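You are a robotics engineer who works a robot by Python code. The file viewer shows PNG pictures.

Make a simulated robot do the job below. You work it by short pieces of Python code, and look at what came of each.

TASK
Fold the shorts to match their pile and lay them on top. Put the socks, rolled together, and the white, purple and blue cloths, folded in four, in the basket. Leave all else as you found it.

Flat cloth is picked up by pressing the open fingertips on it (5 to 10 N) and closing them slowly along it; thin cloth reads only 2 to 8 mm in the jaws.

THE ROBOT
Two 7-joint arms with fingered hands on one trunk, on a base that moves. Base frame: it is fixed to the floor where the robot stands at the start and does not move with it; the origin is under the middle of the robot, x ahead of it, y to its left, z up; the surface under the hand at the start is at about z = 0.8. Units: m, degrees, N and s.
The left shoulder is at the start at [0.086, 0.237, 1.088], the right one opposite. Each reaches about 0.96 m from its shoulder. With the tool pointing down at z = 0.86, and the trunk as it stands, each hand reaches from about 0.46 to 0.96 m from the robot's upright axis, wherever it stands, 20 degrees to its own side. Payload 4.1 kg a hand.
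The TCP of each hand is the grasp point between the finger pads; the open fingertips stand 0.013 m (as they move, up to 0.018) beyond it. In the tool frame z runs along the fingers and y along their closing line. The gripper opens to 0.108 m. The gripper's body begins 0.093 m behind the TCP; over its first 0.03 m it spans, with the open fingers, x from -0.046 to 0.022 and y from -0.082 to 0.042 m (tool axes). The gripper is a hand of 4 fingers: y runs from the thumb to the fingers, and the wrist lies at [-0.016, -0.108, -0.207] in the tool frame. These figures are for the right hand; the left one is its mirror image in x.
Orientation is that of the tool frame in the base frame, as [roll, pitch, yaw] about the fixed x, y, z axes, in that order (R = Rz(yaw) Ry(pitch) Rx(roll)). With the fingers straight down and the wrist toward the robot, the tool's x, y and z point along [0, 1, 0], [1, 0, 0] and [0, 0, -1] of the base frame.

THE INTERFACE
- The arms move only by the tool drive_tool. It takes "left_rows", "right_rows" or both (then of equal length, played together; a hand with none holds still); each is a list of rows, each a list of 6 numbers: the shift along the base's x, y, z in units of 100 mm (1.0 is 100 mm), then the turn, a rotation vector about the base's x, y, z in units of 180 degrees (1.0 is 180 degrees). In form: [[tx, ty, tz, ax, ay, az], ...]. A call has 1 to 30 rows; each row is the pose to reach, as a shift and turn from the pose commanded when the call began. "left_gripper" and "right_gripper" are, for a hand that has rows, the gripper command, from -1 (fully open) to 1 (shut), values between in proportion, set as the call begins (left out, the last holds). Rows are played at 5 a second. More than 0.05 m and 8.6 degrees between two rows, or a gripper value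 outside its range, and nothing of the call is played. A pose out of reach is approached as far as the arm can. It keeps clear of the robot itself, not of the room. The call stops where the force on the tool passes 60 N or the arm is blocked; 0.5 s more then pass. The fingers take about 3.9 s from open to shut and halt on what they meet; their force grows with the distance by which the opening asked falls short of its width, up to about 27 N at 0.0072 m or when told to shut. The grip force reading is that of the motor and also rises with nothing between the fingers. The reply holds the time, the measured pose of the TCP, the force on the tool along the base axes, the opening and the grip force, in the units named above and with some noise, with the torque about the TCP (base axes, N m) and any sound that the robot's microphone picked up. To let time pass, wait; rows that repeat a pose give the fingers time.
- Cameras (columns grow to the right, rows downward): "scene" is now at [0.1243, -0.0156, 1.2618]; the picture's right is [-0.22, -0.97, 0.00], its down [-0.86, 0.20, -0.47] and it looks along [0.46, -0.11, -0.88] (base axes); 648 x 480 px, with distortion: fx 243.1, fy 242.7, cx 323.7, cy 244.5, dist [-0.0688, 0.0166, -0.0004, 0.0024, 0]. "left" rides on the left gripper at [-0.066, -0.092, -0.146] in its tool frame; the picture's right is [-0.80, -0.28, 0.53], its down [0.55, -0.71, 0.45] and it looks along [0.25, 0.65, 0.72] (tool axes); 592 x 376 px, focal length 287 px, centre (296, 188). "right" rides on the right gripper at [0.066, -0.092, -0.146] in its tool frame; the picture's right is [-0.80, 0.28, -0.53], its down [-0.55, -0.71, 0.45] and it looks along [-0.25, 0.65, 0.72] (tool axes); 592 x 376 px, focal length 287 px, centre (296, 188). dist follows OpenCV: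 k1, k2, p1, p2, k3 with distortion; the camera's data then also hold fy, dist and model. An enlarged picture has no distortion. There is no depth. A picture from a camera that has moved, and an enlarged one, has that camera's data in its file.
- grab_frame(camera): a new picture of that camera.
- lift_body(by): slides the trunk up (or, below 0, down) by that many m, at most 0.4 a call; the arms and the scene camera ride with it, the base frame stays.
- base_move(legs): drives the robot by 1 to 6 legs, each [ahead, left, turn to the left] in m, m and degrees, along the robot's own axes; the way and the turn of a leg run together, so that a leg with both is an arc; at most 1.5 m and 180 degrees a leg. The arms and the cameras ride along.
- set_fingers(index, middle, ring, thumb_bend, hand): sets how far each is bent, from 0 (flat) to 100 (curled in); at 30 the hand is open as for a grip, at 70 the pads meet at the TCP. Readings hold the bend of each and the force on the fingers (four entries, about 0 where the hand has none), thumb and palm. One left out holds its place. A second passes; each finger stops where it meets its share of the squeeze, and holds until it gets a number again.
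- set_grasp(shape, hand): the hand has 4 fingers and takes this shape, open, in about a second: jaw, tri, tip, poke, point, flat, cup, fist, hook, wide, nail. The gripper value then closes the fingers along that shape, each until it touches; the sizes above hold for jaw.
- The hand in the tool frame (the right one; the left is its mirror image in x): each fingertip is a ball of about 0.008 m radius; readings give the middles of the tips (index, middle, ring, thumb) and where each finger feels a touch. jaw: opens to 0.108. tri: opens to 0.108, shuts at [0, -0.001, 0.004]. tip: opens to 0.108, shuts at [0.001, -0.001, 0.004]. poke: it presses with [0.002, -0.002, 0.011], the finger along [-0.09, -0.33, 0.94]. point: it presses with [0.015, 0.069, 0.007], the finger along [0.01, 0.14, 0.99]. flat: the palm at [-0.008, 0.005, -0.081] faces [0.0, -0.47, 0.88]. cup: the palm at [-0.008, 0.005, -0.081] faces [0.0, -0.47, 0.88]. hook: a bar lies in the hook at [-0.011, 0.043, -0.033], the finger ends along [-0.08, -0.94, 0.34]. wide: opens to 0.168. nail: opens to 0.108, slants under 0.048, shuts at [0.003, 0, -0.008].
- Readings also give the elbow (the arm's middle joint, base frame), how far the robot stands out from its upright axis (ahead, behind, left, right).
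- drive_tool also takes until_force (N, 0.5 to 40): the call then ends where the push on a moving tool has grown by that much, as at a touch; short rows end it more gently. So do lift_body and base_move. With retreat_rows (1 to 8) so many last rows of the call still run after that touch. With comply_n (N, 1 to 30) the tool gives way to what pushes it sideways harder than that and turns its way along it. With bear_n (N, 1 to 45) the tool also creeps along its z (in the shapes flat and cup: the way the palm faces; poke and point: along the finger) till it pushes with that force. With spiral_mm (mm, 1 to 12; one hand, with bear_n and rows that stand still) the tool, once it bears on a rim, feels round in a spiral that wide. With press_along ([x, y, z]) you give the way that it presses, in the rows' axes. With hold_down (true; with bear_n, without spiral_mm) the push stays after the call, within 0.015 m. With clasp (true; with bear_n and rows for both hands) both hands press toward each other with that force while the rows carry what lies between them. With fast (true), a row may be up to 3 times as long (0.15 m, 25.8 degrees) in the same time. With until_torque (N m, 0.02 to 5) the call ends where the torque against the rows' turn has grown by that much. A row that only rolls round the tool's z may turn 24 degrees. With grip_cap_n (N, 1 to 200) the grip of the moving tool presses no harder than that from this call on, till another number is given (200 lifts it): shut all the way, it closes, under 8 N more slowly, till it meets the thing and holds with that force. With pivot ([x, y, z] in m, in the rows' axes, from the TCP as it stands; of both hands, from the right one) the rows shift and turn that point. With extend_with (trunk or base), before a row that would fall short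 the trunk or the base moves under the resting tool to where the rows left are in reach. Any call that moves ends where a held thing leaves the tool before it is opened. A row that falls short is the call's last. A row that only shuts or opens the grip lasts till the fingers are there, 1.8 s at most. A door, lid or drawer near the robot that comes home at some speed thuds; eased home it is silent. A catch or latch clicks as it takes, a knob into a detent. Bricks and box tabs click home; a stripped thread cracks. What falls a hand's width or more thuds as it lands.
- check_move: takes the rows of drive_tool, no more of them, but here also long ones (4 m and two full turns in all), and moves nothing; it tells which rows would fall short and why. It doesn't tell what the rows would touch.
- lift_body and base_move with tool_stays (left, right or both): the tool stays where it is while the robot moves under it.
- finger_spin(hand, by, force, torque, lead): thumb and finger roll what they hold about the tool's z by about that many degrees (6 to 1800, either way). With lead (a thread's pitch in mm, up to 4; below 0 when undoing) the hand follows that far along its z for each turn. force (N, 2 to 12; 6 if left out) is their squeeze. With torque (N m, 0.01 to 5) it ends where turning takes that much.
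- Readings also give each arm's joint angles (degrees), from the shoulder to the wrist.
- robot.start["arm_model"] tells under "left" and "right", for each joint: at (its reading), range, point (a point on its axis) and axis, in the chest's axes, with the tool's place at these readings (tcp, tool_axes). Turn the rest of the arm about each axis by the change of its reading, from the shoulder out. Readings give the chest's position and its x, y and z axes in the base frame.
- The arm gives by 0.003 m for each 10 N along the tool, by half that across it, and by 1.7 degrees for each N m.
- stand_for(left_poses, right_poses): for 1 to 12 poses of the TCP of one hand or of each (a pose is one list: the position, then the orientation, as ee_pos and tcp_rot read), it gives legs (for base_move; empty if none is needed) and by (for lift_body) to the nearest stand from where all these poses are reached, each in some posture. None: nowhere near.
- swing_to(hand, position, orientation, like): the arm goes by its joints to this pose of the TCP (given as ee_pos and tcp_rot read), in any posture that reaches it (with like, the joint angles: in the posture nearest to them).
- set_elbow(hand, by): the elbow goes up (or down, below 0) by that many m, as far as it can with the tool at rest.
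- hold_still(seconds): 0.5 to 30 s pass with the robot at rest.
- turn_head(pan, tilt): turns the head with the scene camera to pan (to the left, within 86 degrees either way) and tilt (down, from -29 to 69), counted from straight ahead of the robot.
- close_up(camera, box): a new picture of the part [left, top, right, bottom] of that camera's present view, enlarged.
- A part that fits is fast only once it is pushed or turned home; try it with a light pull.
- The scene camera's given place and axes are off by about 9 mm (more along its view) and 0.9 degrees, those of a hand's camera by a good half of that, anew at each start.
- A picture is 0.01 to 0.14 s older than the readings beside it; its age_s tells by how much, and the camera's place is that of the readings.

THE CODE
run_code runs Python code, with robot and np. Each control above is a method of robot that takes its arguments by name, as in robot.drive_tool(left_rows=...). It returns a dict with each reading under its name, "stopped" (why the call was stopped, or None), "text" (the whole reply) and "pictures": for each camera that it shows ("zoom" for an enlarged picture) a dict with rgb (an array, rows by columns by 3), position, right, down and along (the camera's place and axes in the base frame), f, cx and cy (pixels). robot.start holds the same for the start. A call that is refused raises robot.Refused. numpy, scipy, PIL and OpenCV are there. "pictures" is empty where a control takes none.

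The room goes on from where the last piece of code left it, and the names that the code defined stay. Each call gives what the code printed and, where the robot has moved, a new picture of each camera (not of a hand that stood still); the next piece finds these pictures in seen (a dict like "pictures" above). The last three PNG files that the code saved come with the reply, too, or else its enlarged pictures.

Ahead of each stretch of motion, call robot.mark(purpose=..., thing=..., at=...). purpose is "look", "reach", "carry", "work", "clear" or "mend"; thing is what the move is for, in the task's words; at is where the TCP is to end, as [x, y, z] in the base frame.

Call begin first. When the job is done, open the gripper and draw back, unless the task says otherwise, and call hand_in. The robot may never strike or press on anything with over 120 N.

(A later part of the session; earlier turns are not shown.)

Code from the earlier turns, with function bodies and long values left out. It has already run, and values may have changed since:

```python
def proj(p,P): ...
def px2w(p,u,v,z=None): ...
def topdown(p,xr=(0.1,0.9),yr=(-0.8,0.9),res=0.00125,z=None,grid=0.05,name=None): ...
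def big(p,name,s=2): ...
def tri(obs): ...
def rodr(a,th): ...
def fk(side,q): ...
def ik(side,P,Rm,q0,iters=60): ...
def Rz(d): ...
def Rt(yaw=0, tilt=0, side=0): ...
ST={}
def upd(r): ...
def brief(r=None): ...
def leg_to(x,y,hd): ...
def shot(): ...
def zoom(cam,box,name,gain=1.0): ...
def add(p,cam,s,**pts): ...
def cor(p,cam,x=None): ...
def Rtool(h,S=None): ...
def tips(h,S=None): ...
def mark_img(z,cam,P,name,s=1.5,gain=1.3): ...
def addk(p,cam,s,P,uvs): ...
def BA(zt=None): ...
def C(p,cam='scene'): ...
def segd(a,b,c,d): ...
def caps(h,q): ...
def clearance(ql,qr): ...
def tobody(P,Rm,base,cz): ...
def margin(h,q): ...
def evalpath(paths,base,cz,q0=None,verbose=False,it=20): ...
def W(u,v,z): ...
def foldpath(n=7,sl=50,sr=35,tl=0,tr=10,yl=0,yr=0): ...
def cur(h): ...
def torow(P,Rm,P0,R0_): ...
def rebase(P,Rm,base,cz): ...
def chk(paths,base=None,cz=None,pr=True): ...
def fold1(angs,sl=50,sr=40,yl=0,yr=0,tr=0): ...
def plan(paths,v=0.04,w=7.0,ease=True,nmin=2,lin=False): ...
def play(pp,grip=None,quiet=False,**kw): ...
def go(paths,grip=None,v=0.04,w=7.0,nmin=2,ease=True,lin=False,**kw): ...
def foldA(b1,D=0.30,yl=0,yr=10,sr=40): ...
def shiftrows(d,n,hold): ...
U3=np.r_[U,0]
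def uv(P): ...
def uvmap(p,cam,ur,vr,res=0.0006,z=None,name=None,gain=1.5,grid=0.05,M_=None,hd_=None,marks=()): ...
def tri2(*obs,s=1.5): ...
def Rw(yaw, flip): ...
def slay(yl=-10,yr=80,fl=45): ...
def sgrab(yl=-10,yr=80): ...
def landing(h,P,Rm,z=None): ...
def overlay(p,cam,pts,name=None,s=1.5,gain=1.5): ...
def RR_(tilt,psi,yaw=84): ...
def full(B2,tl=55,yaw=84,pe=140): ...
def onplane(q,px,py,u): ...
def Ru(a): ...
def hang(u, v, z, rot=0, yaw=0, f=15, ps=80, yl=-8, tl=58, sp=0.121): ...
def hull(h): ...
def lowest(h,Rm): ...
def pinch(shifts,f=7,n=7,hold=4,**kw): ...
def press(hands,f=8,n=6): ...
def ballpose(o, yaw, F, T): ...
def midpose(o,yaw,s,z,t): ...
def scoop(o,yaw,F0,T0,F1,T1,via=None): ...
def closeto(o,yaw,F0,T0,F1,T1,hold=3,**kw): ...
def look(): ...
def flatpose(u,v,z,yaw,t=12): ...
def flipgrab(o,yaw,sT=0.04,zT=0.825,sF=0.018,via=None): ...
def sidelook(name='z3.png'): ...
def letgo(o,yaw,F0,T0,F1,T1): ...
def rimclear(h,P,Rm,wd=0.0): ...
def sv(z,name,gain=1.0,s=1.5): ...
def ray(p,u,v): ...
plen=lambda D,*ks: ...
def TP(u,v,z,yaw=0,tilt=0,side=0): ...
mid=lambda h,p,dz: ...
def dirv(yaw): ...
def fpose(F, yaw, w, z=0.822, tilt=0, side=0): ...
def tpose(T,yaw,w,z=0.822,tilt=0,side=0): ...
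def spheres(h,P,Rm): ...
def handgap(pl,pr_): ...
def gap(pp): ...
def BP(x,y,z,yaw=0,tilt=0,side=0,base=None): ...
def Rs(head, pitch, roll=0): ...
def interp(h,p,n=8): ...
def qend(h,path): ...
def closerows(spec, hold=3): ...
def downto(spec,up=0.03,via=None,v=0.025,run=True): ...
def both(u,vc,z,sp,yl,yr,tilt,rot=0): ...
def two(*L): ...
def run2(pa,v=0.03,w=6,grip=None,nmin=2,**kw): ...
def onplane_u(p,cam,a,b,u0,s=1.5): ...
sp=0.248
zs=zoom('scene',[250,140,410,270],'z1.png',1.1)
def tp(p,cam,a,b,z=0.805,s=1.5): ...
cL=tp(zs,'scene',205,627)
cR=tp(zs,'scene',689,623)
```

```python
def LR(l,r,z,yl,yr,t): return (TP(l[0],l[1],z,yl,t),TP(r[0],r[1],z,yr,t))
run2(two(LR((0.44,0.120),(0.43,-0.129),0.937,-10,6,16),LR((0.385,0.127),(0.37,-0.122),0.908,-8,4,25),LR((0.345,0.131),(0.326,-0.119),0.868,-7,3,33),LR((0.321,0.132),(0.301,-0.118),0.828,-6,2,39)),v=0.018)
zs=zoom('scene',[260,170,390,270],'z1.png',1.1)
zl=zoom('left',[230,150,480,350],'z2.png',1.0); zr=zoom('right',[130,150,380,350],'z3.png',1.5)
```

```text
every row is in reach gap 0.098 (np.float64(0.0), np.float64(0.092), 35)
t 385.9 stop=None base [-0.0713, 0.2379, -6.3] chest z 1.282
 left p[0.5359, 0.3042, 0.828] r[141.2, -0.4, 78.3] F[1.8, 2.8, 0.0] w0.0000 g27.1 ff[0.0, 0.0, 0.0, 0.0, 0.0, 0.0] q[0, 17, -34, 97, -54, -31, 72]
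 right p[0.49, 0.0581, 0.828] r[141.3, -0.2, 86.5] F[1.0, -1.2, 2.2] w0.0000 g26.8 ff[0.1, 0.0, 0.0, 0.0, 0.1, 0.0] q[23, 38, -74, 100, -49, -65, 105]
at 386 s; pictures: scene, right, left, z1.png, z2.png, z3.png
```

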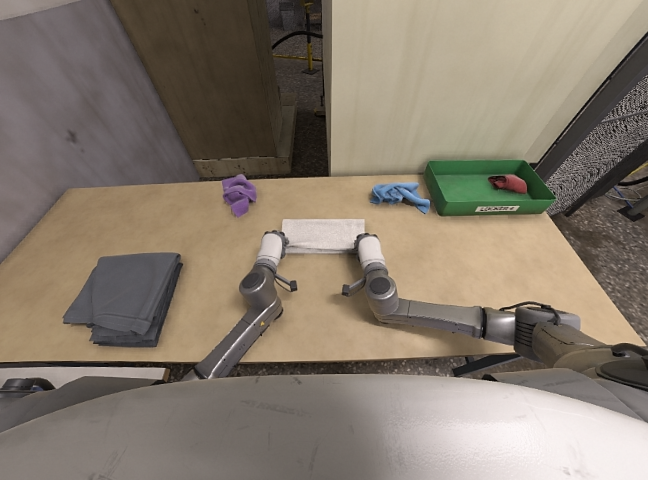

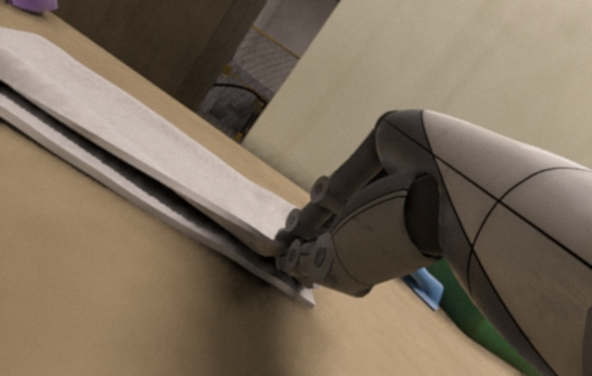

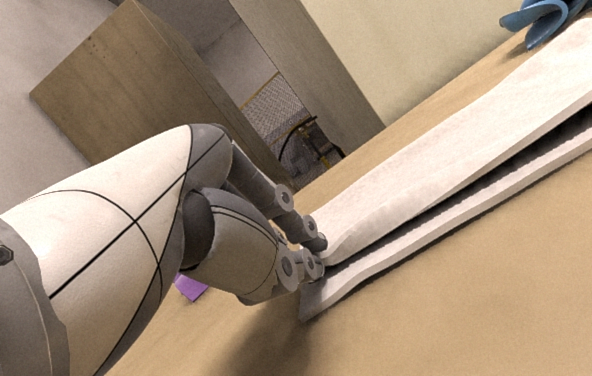

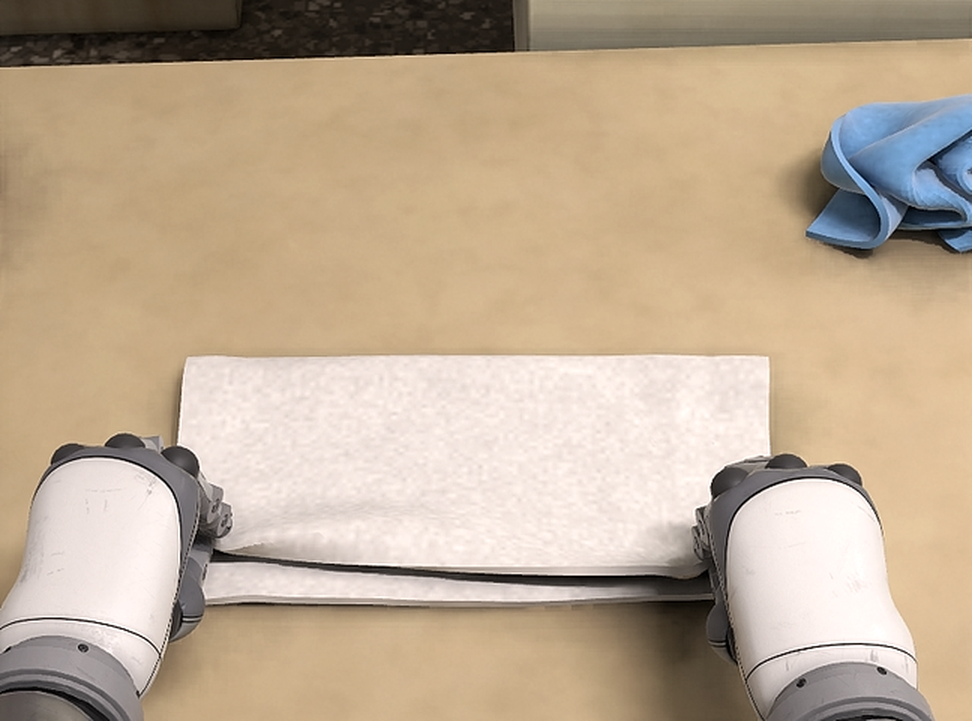

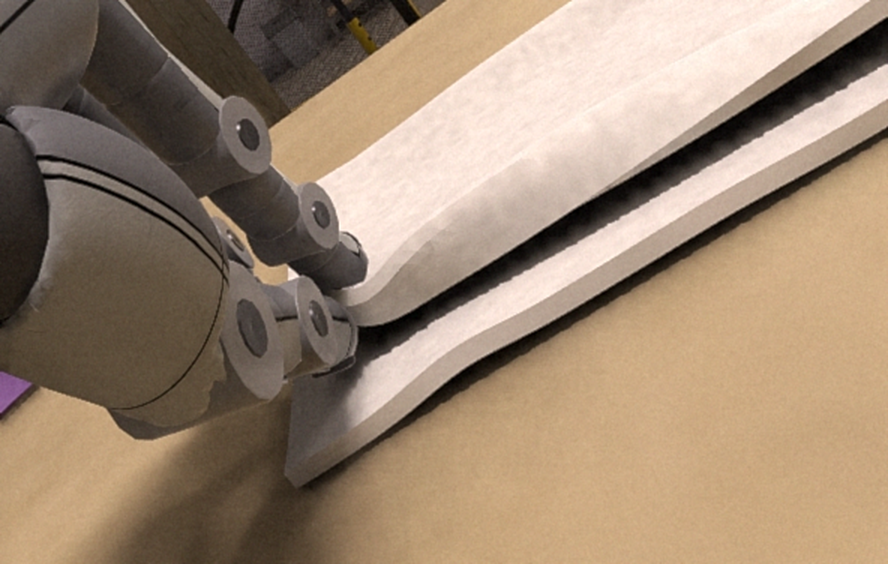

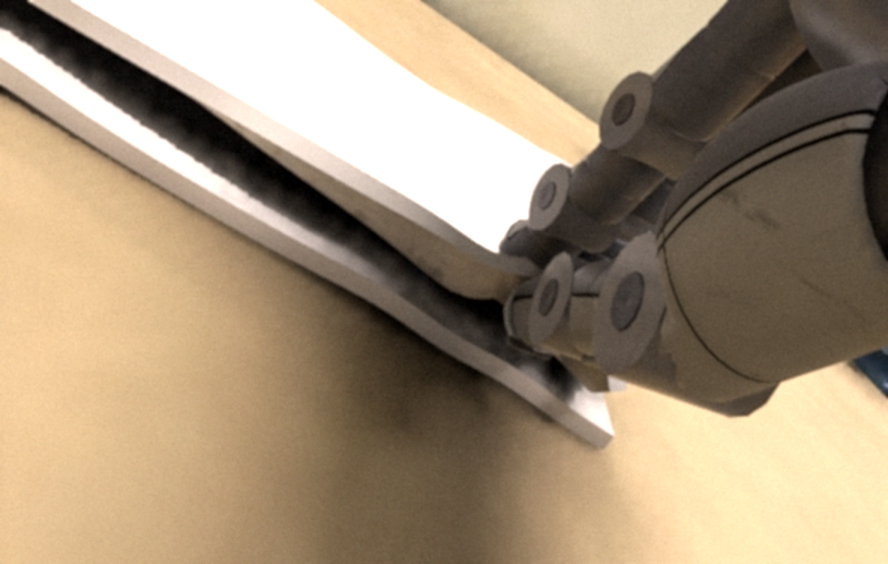

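```python
print(ST['left_elbow'],ST['right_elbow'])
def release(hands,pre=None,w=0.024,out=0.04,rise=0.008):
    # open with the thumb standing still, then slide the thumb out backwards
    pa={};pb={}
    for h in hands:
        P,Rm=cur(h); 
        if pre: P=P+pre[h]
        y=Rm[:,1]; yh=y*[1,1,0]; yh/=np.linalg.norm(yh)
        pa[h]=[(P,Rm)]; P1=P+y*w/2
        pb[h]=[(P+y*w/2*k/4,Rm) for k in (1,2,3,4)]+[(P1-yh*out*k+[0,0,rise*k*k],Rm) for k in (0.1,0.3,0.55,0.8,1.0)]
    if pre: play(plan(pa,v=0.01,ease=False,nmin=2),quiet=True)
    return play(pb,grip={h:w for h in hands})
pre={'left':-0.006*U3+[0,0,-0.001],'right':-0.005*U3+[0,0,-0.003]}
play(plan({h:[(cur(h)[0]+pre[h],cur(h)[1])] for h in pre},v=0.01,ease=False,nmin=2),quiet=True)
robot.mark(purpose='clear',thing='white cloth',at=W(0.28,0.13,0.845).tolist())
release(['left','right'])
zs=zoom('scene',[260,170,390,270],'z1.png',1.1)
zl=zoom('left',[230,100,480,300],'z2.png',1.0); zr=zoom('right',[130,100,380,300],'z3.png',1.4)
```

```text
[0.056, 0.556, 0.911] [0.111, -0.227, 0.995]
t 389.1 stop=None base [-0.0713, 0.2379, -6.3] chest z 1.282
 left p[0.4998, 0.3114, 0.8427] r[141.1, -0.4, 78.3] F[2.3, 3.1, -0.5] w0.0245 g0.1 ff[0.0, 0.0, 0.0, 0.0, 0.0, 0.1] q[-5, 19, -36, 104, -53, -34, 69]
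 right p[0.4544, 0.0601, 0.8405] r[141.3, -0.1, 86.6] F[-0.2, -1.7, 2.2] w0.0248 g0.1 ff[0.0, 0.1, 0.0, 0.0, 0.0, 0.0] q[20, 39, -74, 106, -51, -68, 102]
at 389 s; pictures: scene, right, left, z1.png, z2.png, z3.png
```

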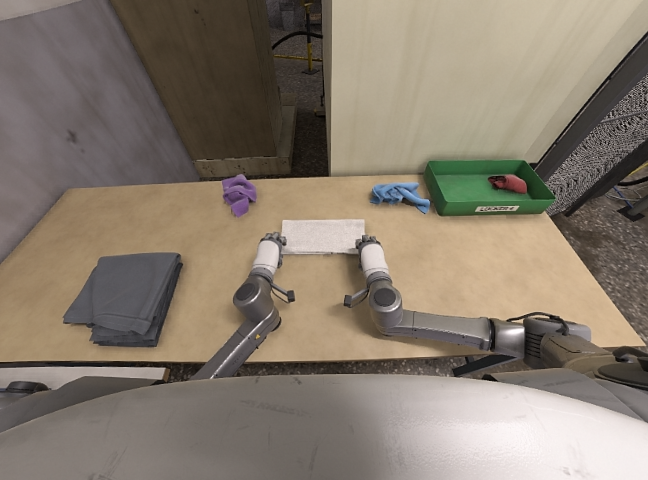

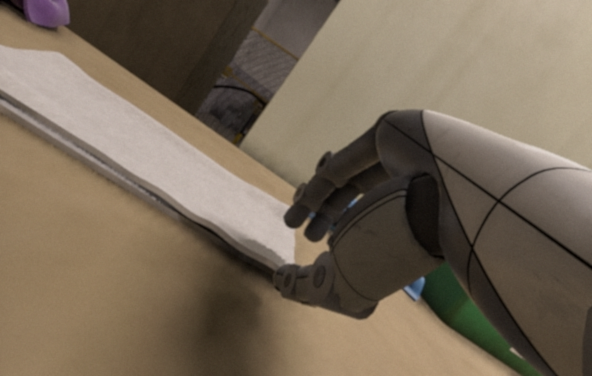

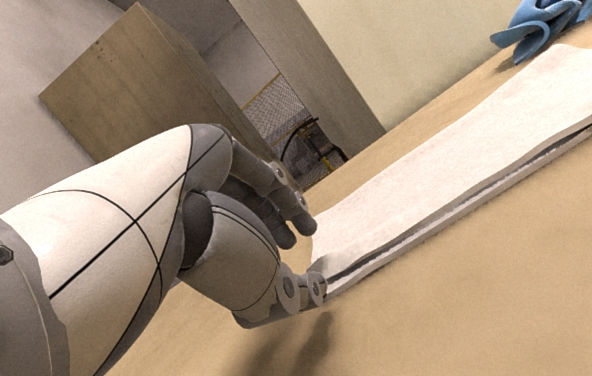

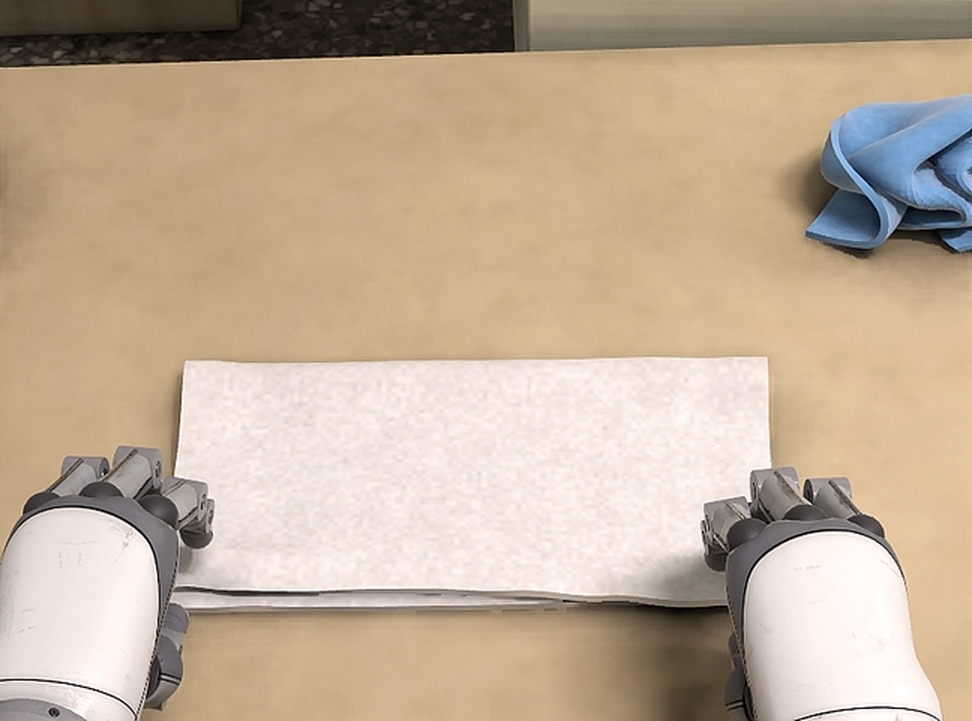

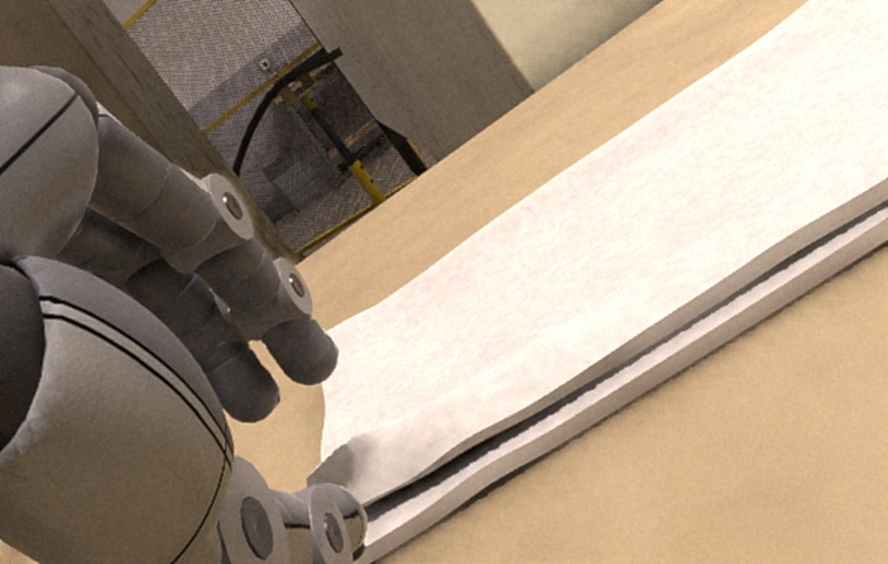

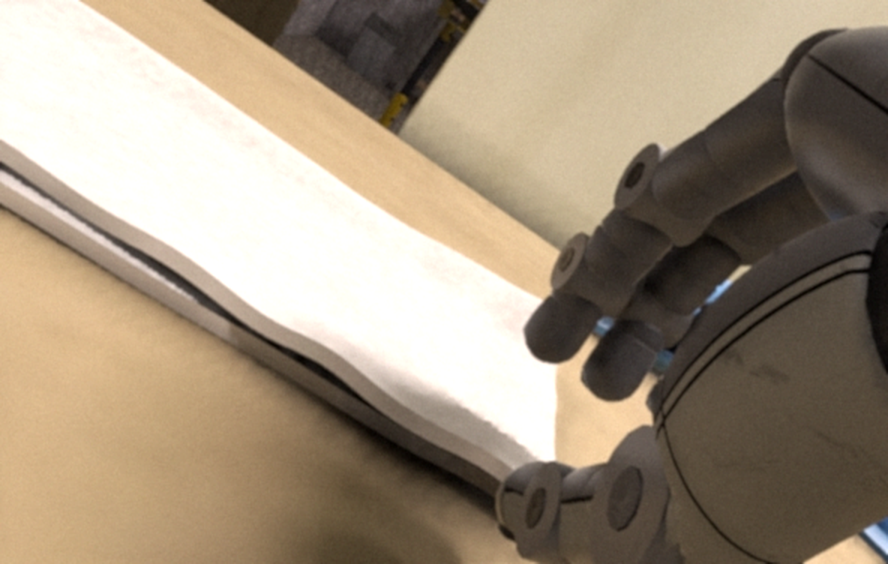

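```python
fl=tp(zs,'scene',185,361,0.812); fr=tp(zs,'scene',767,357,0.812); print(fl,fr,tp(zs,'scene',250,590,0.812),tp(zs,'scene',700,601,0.812),tp(zs,'scene',250,607),tp(zs,'scene',500,604))
pl=[TP(0.29,0.11,0.89,-20,28),TP(0.345,-0.02,0.91,-62,8),TP(0.365,-0.115,0.875,-91,-4)]
prr=[TP(0.26,-0.17,0.885,10,30),TP(0.27,-0.29,0.92,30,18),TP(0.30,-0.36,0.92,45,12)]
robot.mark(purpose='reach',thing='white cloth',at=W(0.367,-0.125,0.82).tolist())
run2({'left':pl,'right':prr},v=0.04,w=7.5,grip={'left':0.05,'right':0.045})
print(ST['left_elbow'])
zs=zoom('scene',[260,170,390,270],'z1.png',1.1)
zr=zoom('right',[30,30,330,260],'z3.png',1.3)
```

```text
[0.4414 0.1471] [ 0.4319 -0.1524] [0.2974 0.106 ] [ 0.2835 -0.1034] [0.2925 0.1066] [ 0.2899 -0.0108]
every row is in reach gap 0.12 (np.float64(0.0), np.float64(0.114), 20)
t 392.5 stop=None base [-0.0713, 0.2379, -6.3] chest z 1.282
 left p[0.5553, 0.0534, 0.875] r[-176.0, 0.2, -6.7] F[1.8, 1.3, -0.2] w0.0473 g0.1 ff[0.1, 0.0, 0.1, 0.0, 0.0, 0.0] q[72, 19, -80, 74, 91, -48, -28]
 right p[0.4649, -0.1836, 0.9199] r[167.9, 0.1, 129.0] F[-0.3, 0.4, 1.0] w0.0435 g0.0 ff[0.0, 0.0, 0.0, 0.0, 0.0, 0.0] q[46, 84, -85, 101, -15, 11, 86]
[0.411, 0.433, 1.185]
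at 392 s; pictures: scene, right, left, z1.png, z3.png
```

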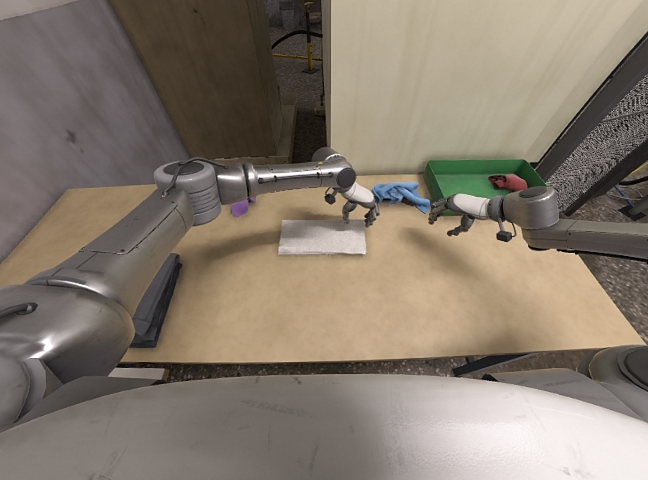

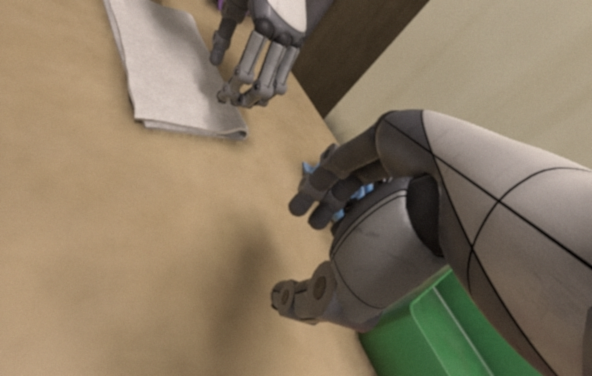

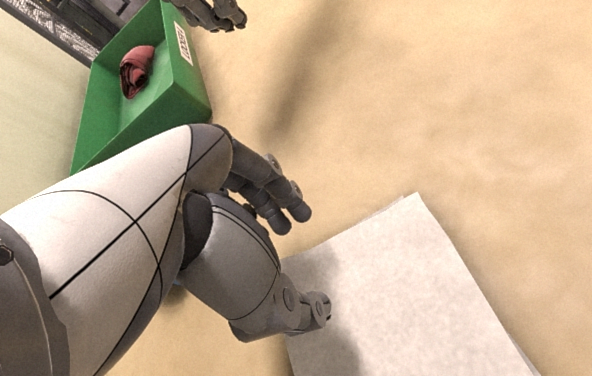

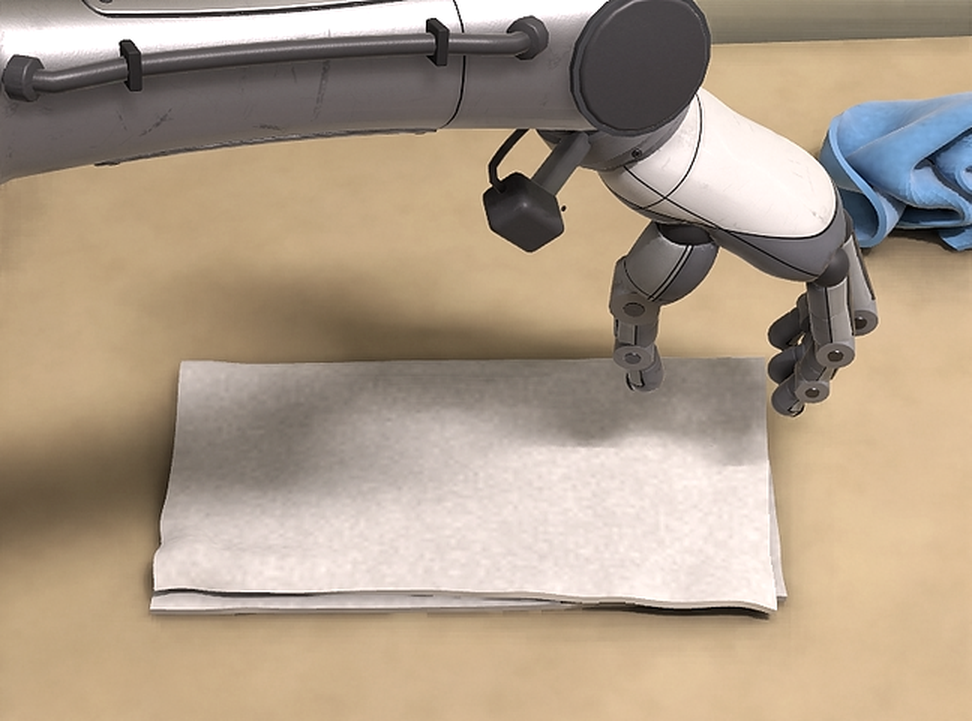

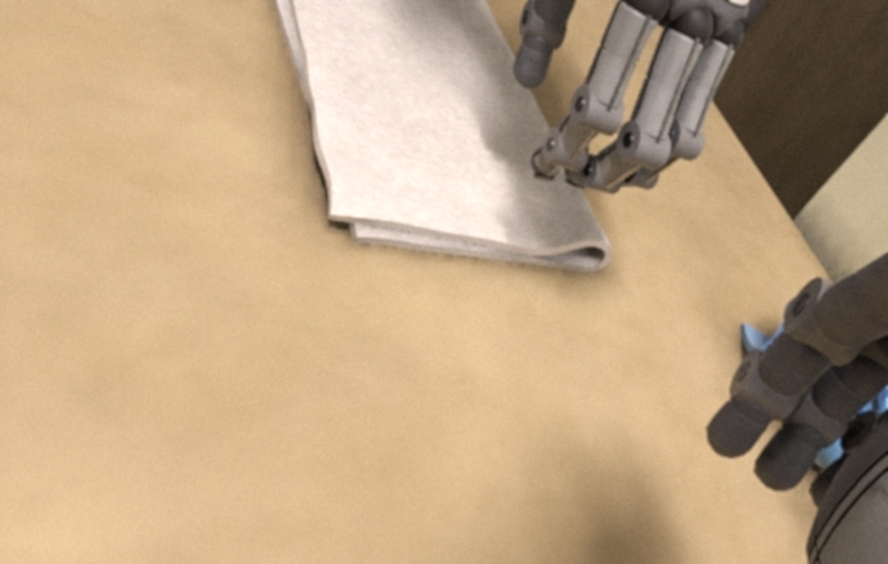

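```python
spec={'left':((0.359,-0.148),-91.4,(-0.023,0.8078),(0.039,0.8150),(0.0205,0.8085),(0.035,0.8150))}
ok=downto(spec,up=0.018,v=0.02)
z1=zoom('right',[110,30,290,170],'z1.png',1.3)
```

```text
gap 0.135 open {'left': np.float64(0.047)} every row is in reach | every row is in reach
 down left None [-0.7, 1.4, 4.2] [0.8088 0.8092 0.8131 0.8177] 0.0469
at 394 s; pictures: scene, left, z1.png
```

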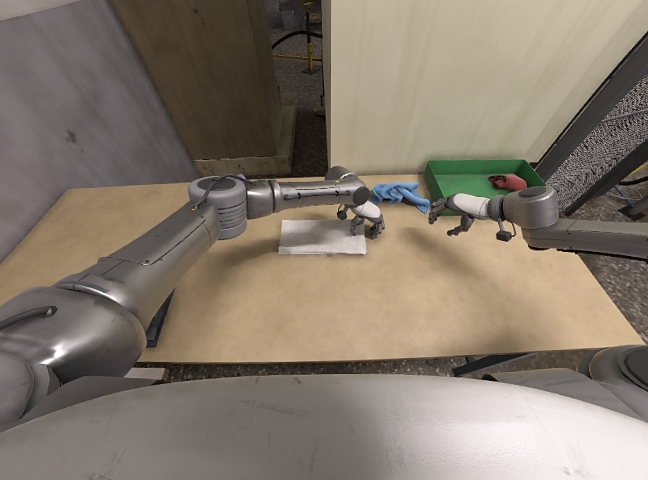

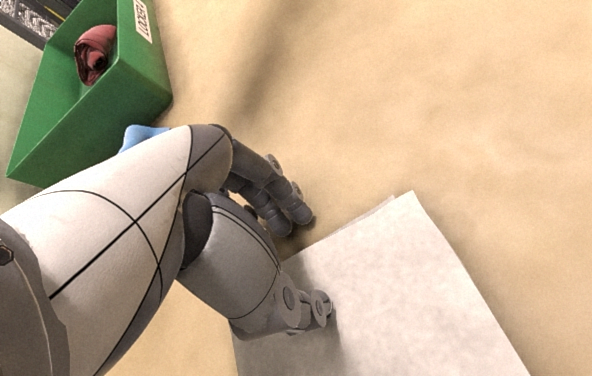

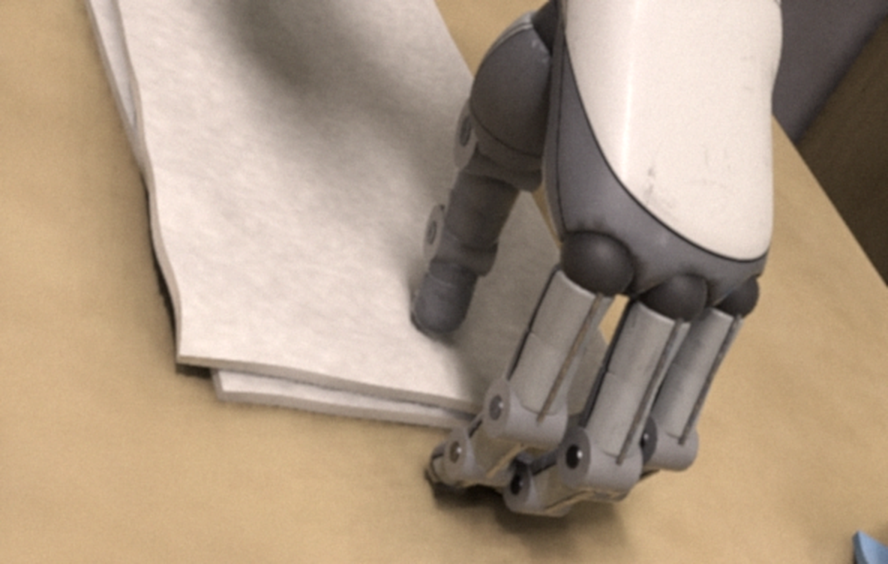

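```python
play(closerows(spec,hold=4),grip={'left':0}); print(np.round(tips('left')[:,2],4))
z1=zoom('right',[110,30,290,170],'z1.png',1.3)
zl=zoom('left',[230,150,480,350],'z2.png',0.95)
```

```text
t 396.9 stop=None base [-0.0713, 0.2379, -6.3] chest z 1.282
 left p[0.5492, 0.048, 0.8153] r[-155.9, 0.0, -7.3] F[0.9, 1.4, 8.2] w0.0000 g27.2 ff[3.2, 3.7, 0.0, 0.0, 0.0, 0.0] q[76, 3, -88, 54, 88, -58, -26]
 right p[0.4651, -0.1833, 0.9202] r[167.9, 0.2, 129.0] F[0.4, -0.5, 0.8] w0.0435 g0.0 ff[0.0, 0.1, 0.0, 0.1, 0.1, 0.1] q[46, 84, -85, 101, -15, 11, 86]
[0.8087 0.8074 0.8141 0.8176]
at 397 s; pictures: scene, left, z1.png, z2.png
```

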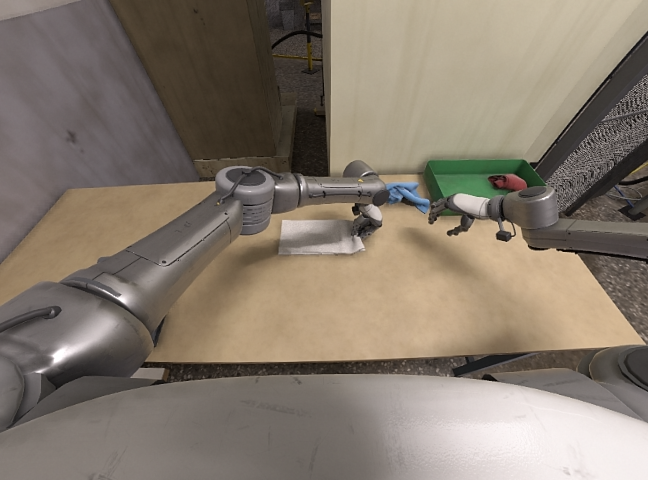

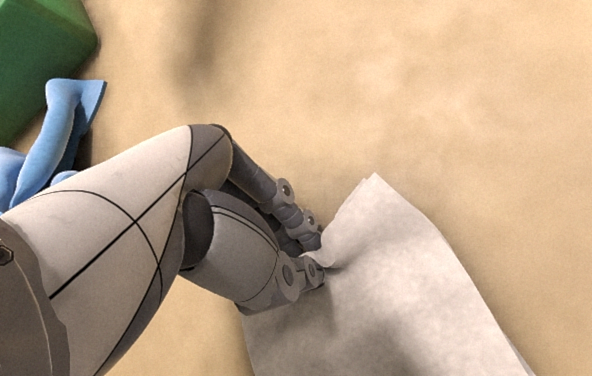

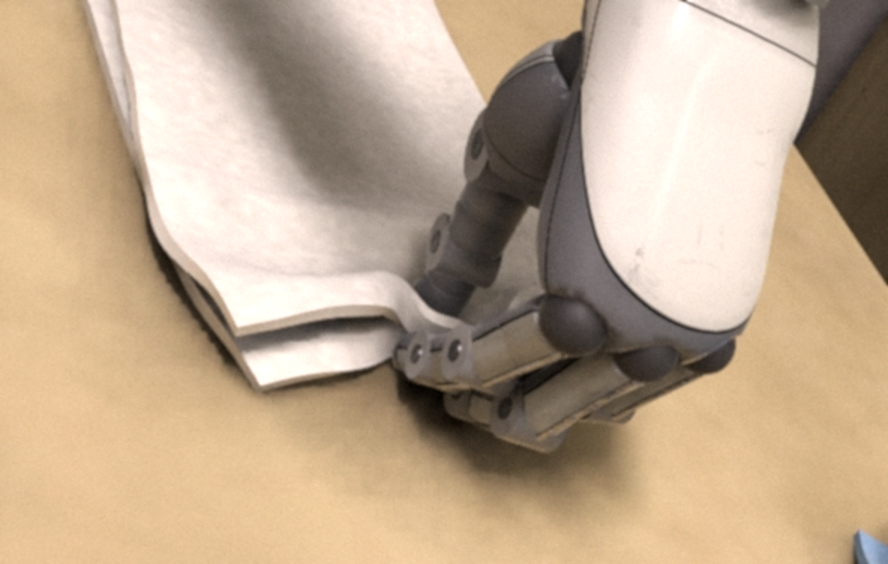

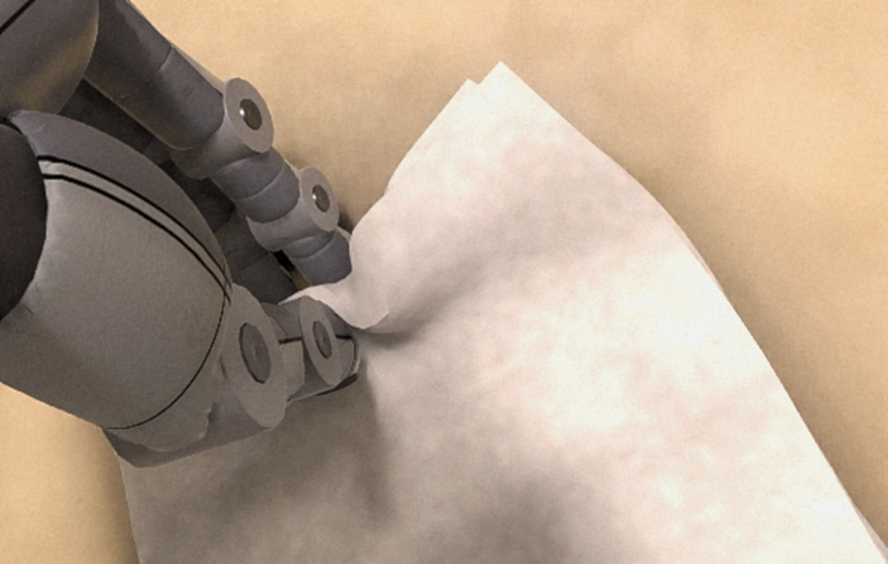

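```python
robot.mark(purpose='work',thing='white cloth',at=W(0.367,0.128,0.835).tolist())
Y=-91.4
run2({'left':[TP(0.359,-0.10,0.865,Y,-14),TP(0.362,-0.045,0.912,Y,0),TP(0.363,0.0,0.922,Y,10)]},v=0.018)
z1=zoom('right',[60,0,260,160],'z1.png',1.3)
zs=zoom('scene',[260,170,390,270],'z2.png',1.1)
```

```text
every row is in reach gap 0.139 (np.float64(0.0), 9, 26)
t 400.6 stop=None base [-0.0713, 0.2379, -6.3] chest z 1.283
 left p[0.5638, 0.1701, 0.9203] r[170.1, 0.2, -7.0] F[0.5, 1.0, 0.4] w0.0000 g26.3 ff[0.0, 0.0, 0.1, 0.0, 0.1, 0.1] q[64, 39, -70, 90, 104, -45, -43]
 right p[0.4653, -0.1836, 0.9199] r[167.9, 0.1, 128.9] F[1.0, 0.0, 1.5] w0.0435 g0.1 ff[0.1, 0.1, 0.0, 0.0, 0.0, 0.0] q[46, 84, -85, 100, -14, 11, 86]
at 401 s; pictures: scene, left, z1.png, z2.png
```

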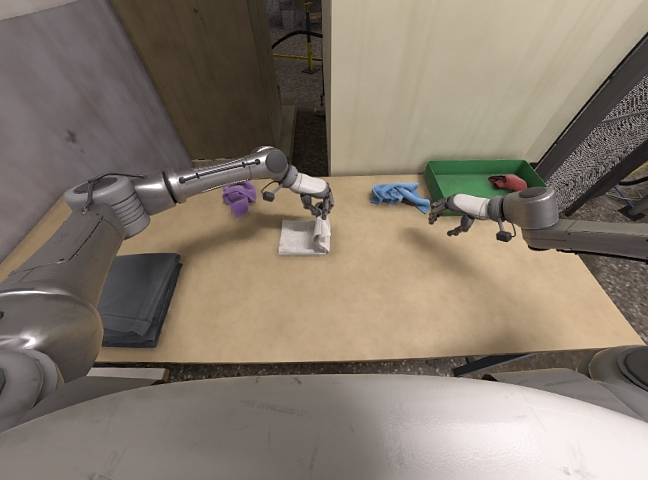

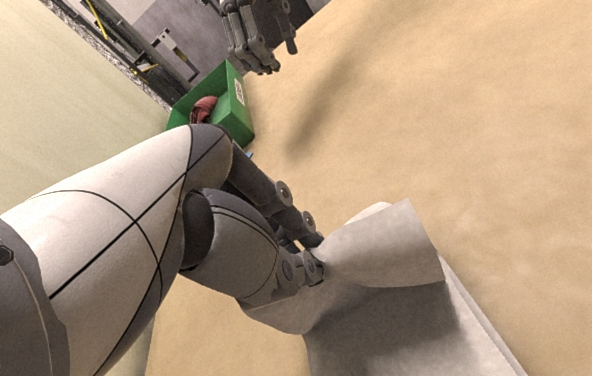

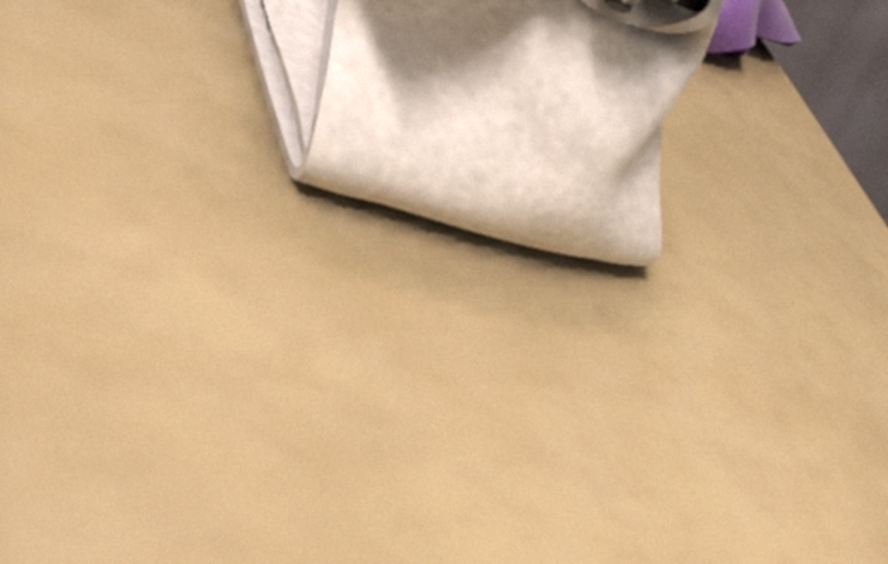

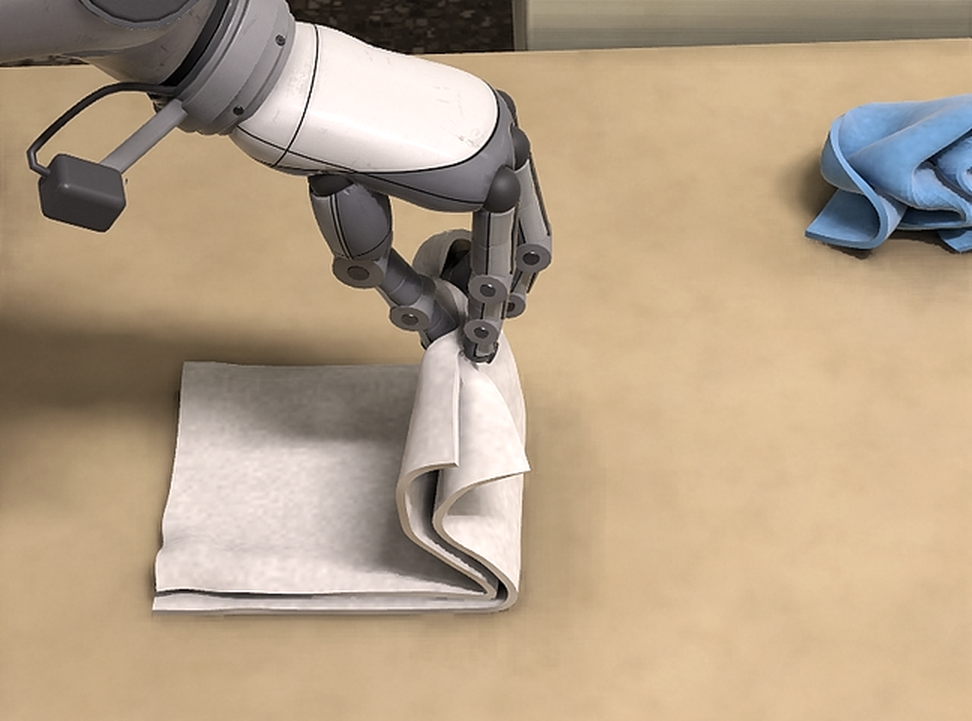

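```python
run2({'left':[TP(0.365,0.055,0.905,Y,22),TP(0.366,0.102,0.872,Y,34),TP(0.367,0.128,0.836,Y,42)]},v=0.018)
print(ST['left_elbow'])
zs=zoom('scene',[250,190,350,270],'z2.png',1.1)
z1=zoom('right',[60,0,260,160],'z1.png',1.3)
```

```text
every row is in reach gap 0.294 (np.float64(0.0), 9, 30)
t 404.0 stop=None base [-0.0713, 0.2379, -6.3] chest z 1.282
 left p[0.5807, 0.2958, 0.836] r[138.0, -0.3, -7.3] F[-0.1, 0.1, 0.1] w0.0000 g27.4 ff[0.1, 0.0, 0.1, 0.0, 0.0, 0.1] q[42, 34, -38, 54, 134, -74, -99]
 right p[0.4653, -0.1835, 0.92] r[167.9, 0.1, 129.0] F[1.0, -0.4, 1.4] w0.0435 g0.0 ff[0.1, 0.1, 0.0, 0.1, 0.0, 0.0] q[46, 84, -85, 100, -14, 11, 86]
[0.322, 0.595, 1.065]
at 404 s; pictures: scene, left, z2.png, z1.png
```

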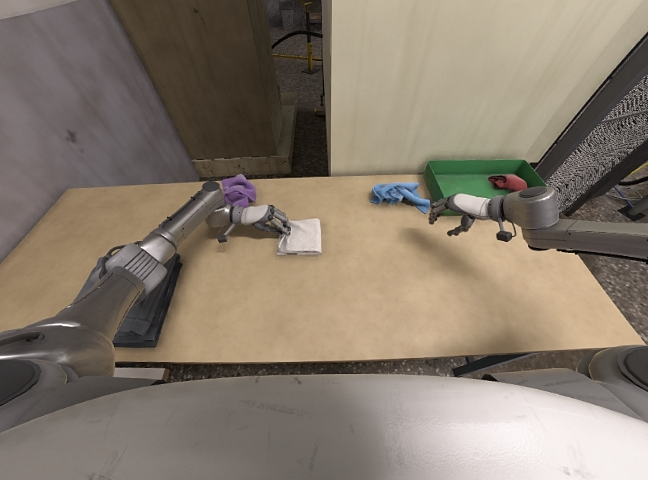

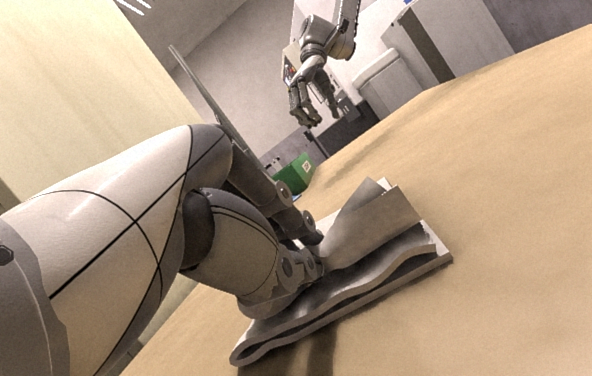

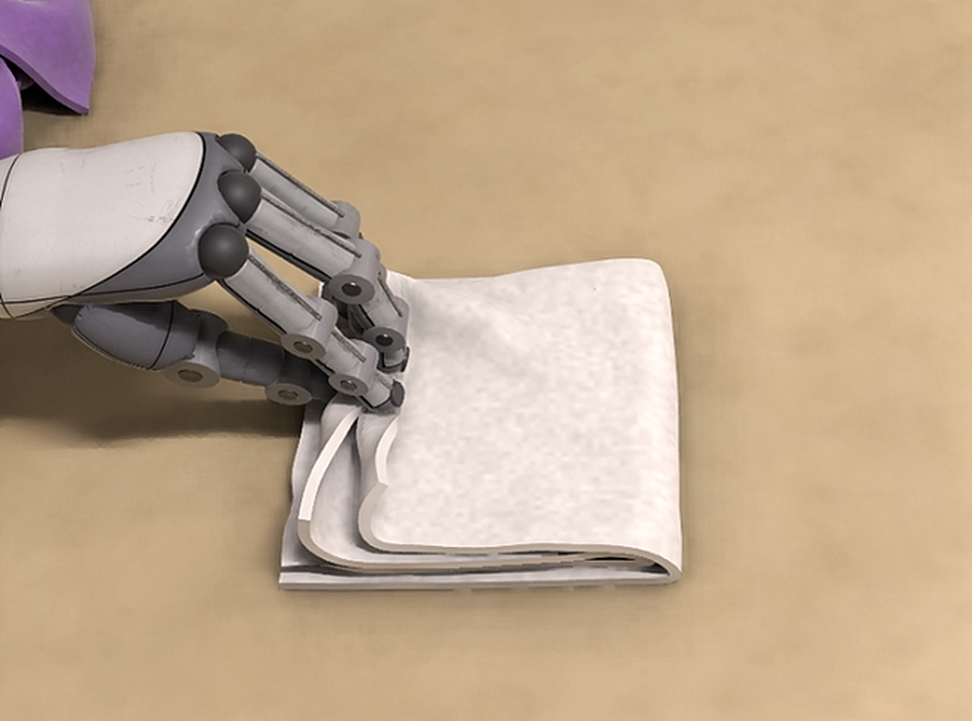

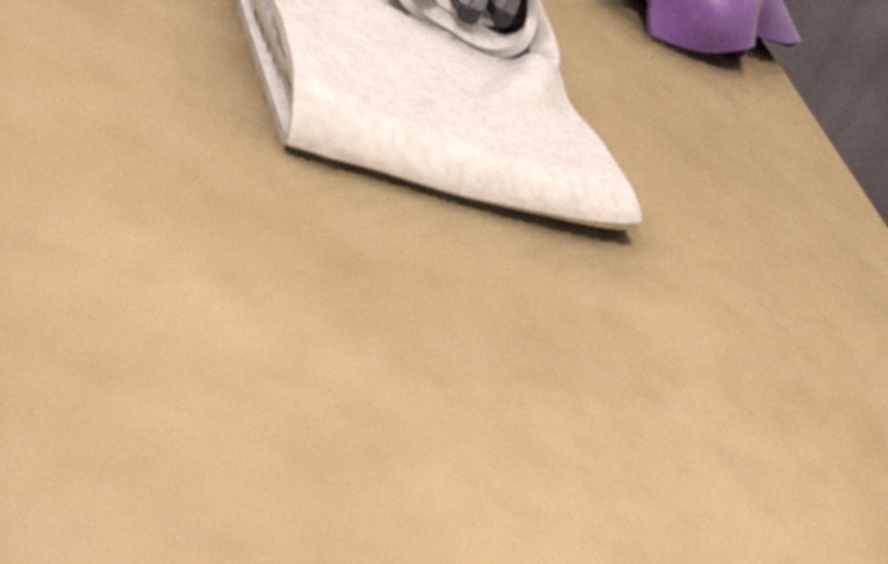

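```python
robot.mark(purpose='clear',thing='white cloth',at=W(0.367,0.165,0.85).tolist())
release(['left'],w=0.02,out=0.045,rise=0.008)
zs=zoom('scene',[250,190,350,270],'z2.png',1.1)
zl=zoom('left',[200,110,500,376],'z1.png',1.0)
```

```text
t 406.4 stop=None base [-0.0713, 0.2379, -6.3] chest z 1.282
 left p[0.5858, 0.3336, 0.8501] r[138.1, -0.2, -7.3] F[0.6, -0.4, -0.7] w0.0136 g0.0 ff[0.0, 0.0, 0.1, 0.0, 0.0, 0.1] q[42, 37, -37, 53, 135, -77, -99]
 right p[0.4653, -0.1833, 0.92] r[168.0, 0.1, 128.9] F[1.0, -0.3, 1.5] w0.0435 g0.0 ff[0.1, 0.1, 0.0, 0.0, 0.0, 0.0] q[46, 84, -85, 100, -14, 11, 86]
at 407 s; pictures: scene, left, z2.png, z1.png
```

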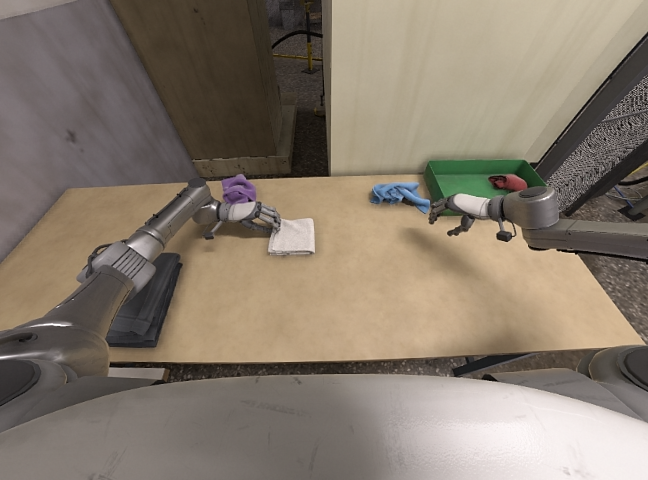

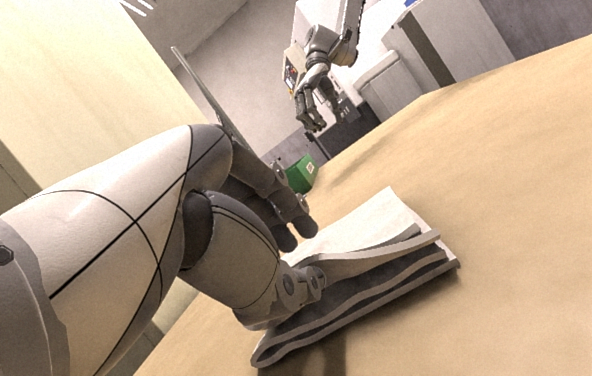

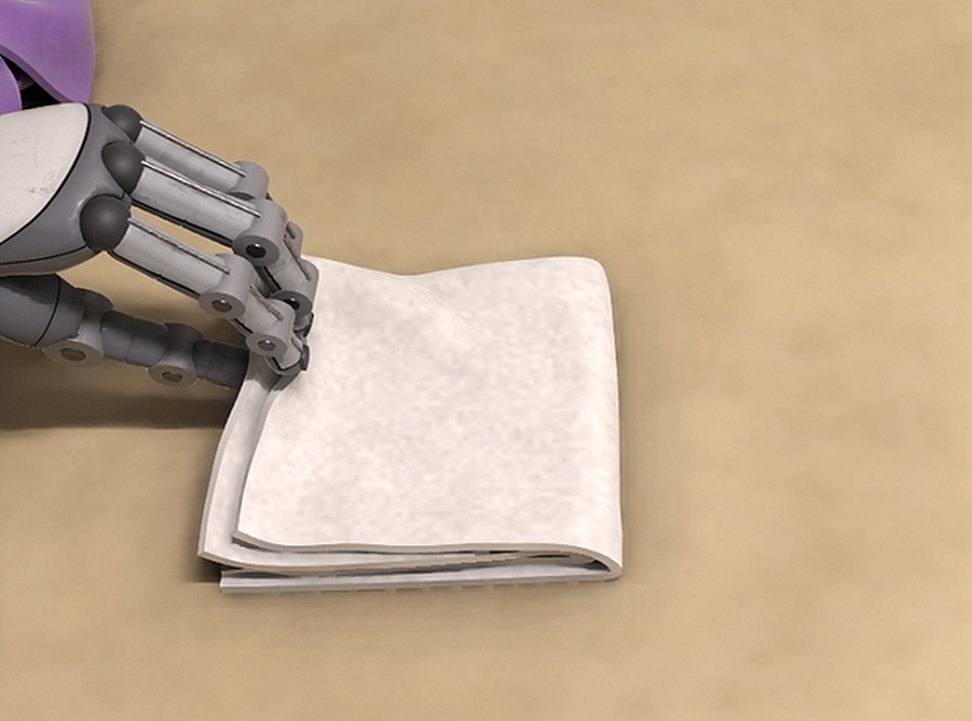

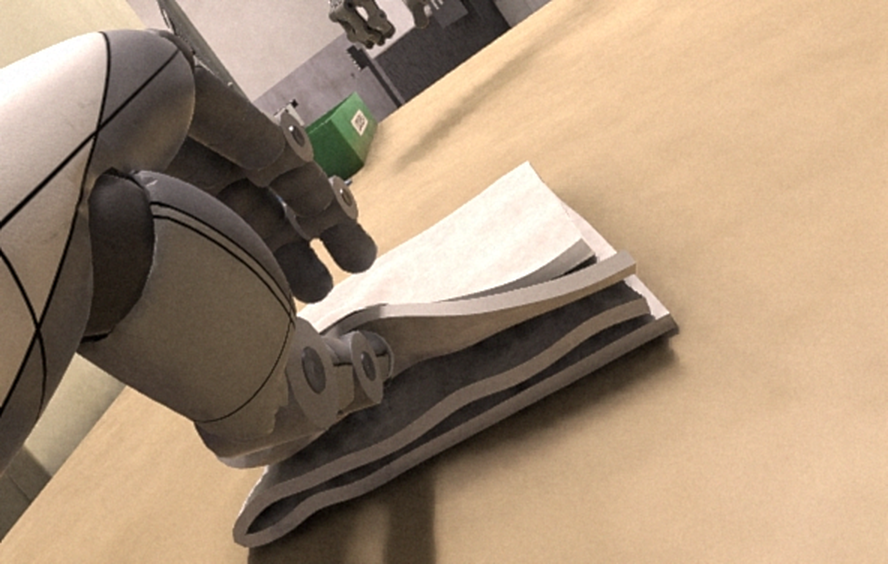

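```python
print(tp(zs,'scene',220,586),tp(zs,'scene',198,553,0.822),tp(zs,'scene',620,578),tp(zs,'scene',603,262,0.82),[np.round(uv(x),3) for x in tips('left')])
c=cor(zl,'left'); print('bottom edge',tp(zl,'left',678,322),tp(zl,'left',245,540))
e0=tp(zl,'left',678,322); e1=tp(zl,'left',245,540); om=(e0+e1)/2; print(om)
spec={'left':((0.367,float(om[1])),-91.4,(-0.040,0.8242),(0.022,0.8080),(-0.036,0.8225),(-0.0235,0.8125))}
via={'left':[ballpose(spec['left'][0],-91.4,(-0.005,0.865),(0.028,0.842))[:2]]}
P,Rm,w0=ballpose(*spec['left'][:4])
robot.mark(purpose='reach',thing='white cloth',at=P.tolist())
ok=downto(spec,up=0.018,via=via,v=0.015)
zs=zoom('scene',[240,190,340,270],'z2.png',1.1)
zl=zoom('left',[200,110,500,376],'z1.png',1.0)
```

```text
[0.2923 0.1794] [0.2959 0.1845] [0.2903 0.0295] [0.4344 0.0354] [array([0.36 , 0.152, 0.857]), array([0.378, 0.152, 0.858]), array([0.396, 0.156, 0.857]), array([0.369, 0.172, 0.841])]
bottom edge [0.2895 0.1831] [0.437  0.1744]
[0.36325 0.17875]
gap 0.463 open {'left': np.float64(0.049)} every row is in reach | every row is in reach
 down left None [-0.5, 1.4, 1.9] [0.8258 0.8257 0.828  0.81  ] 0.0476
at 409 s; pictures: scene, left, z2.png, z1.png
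```

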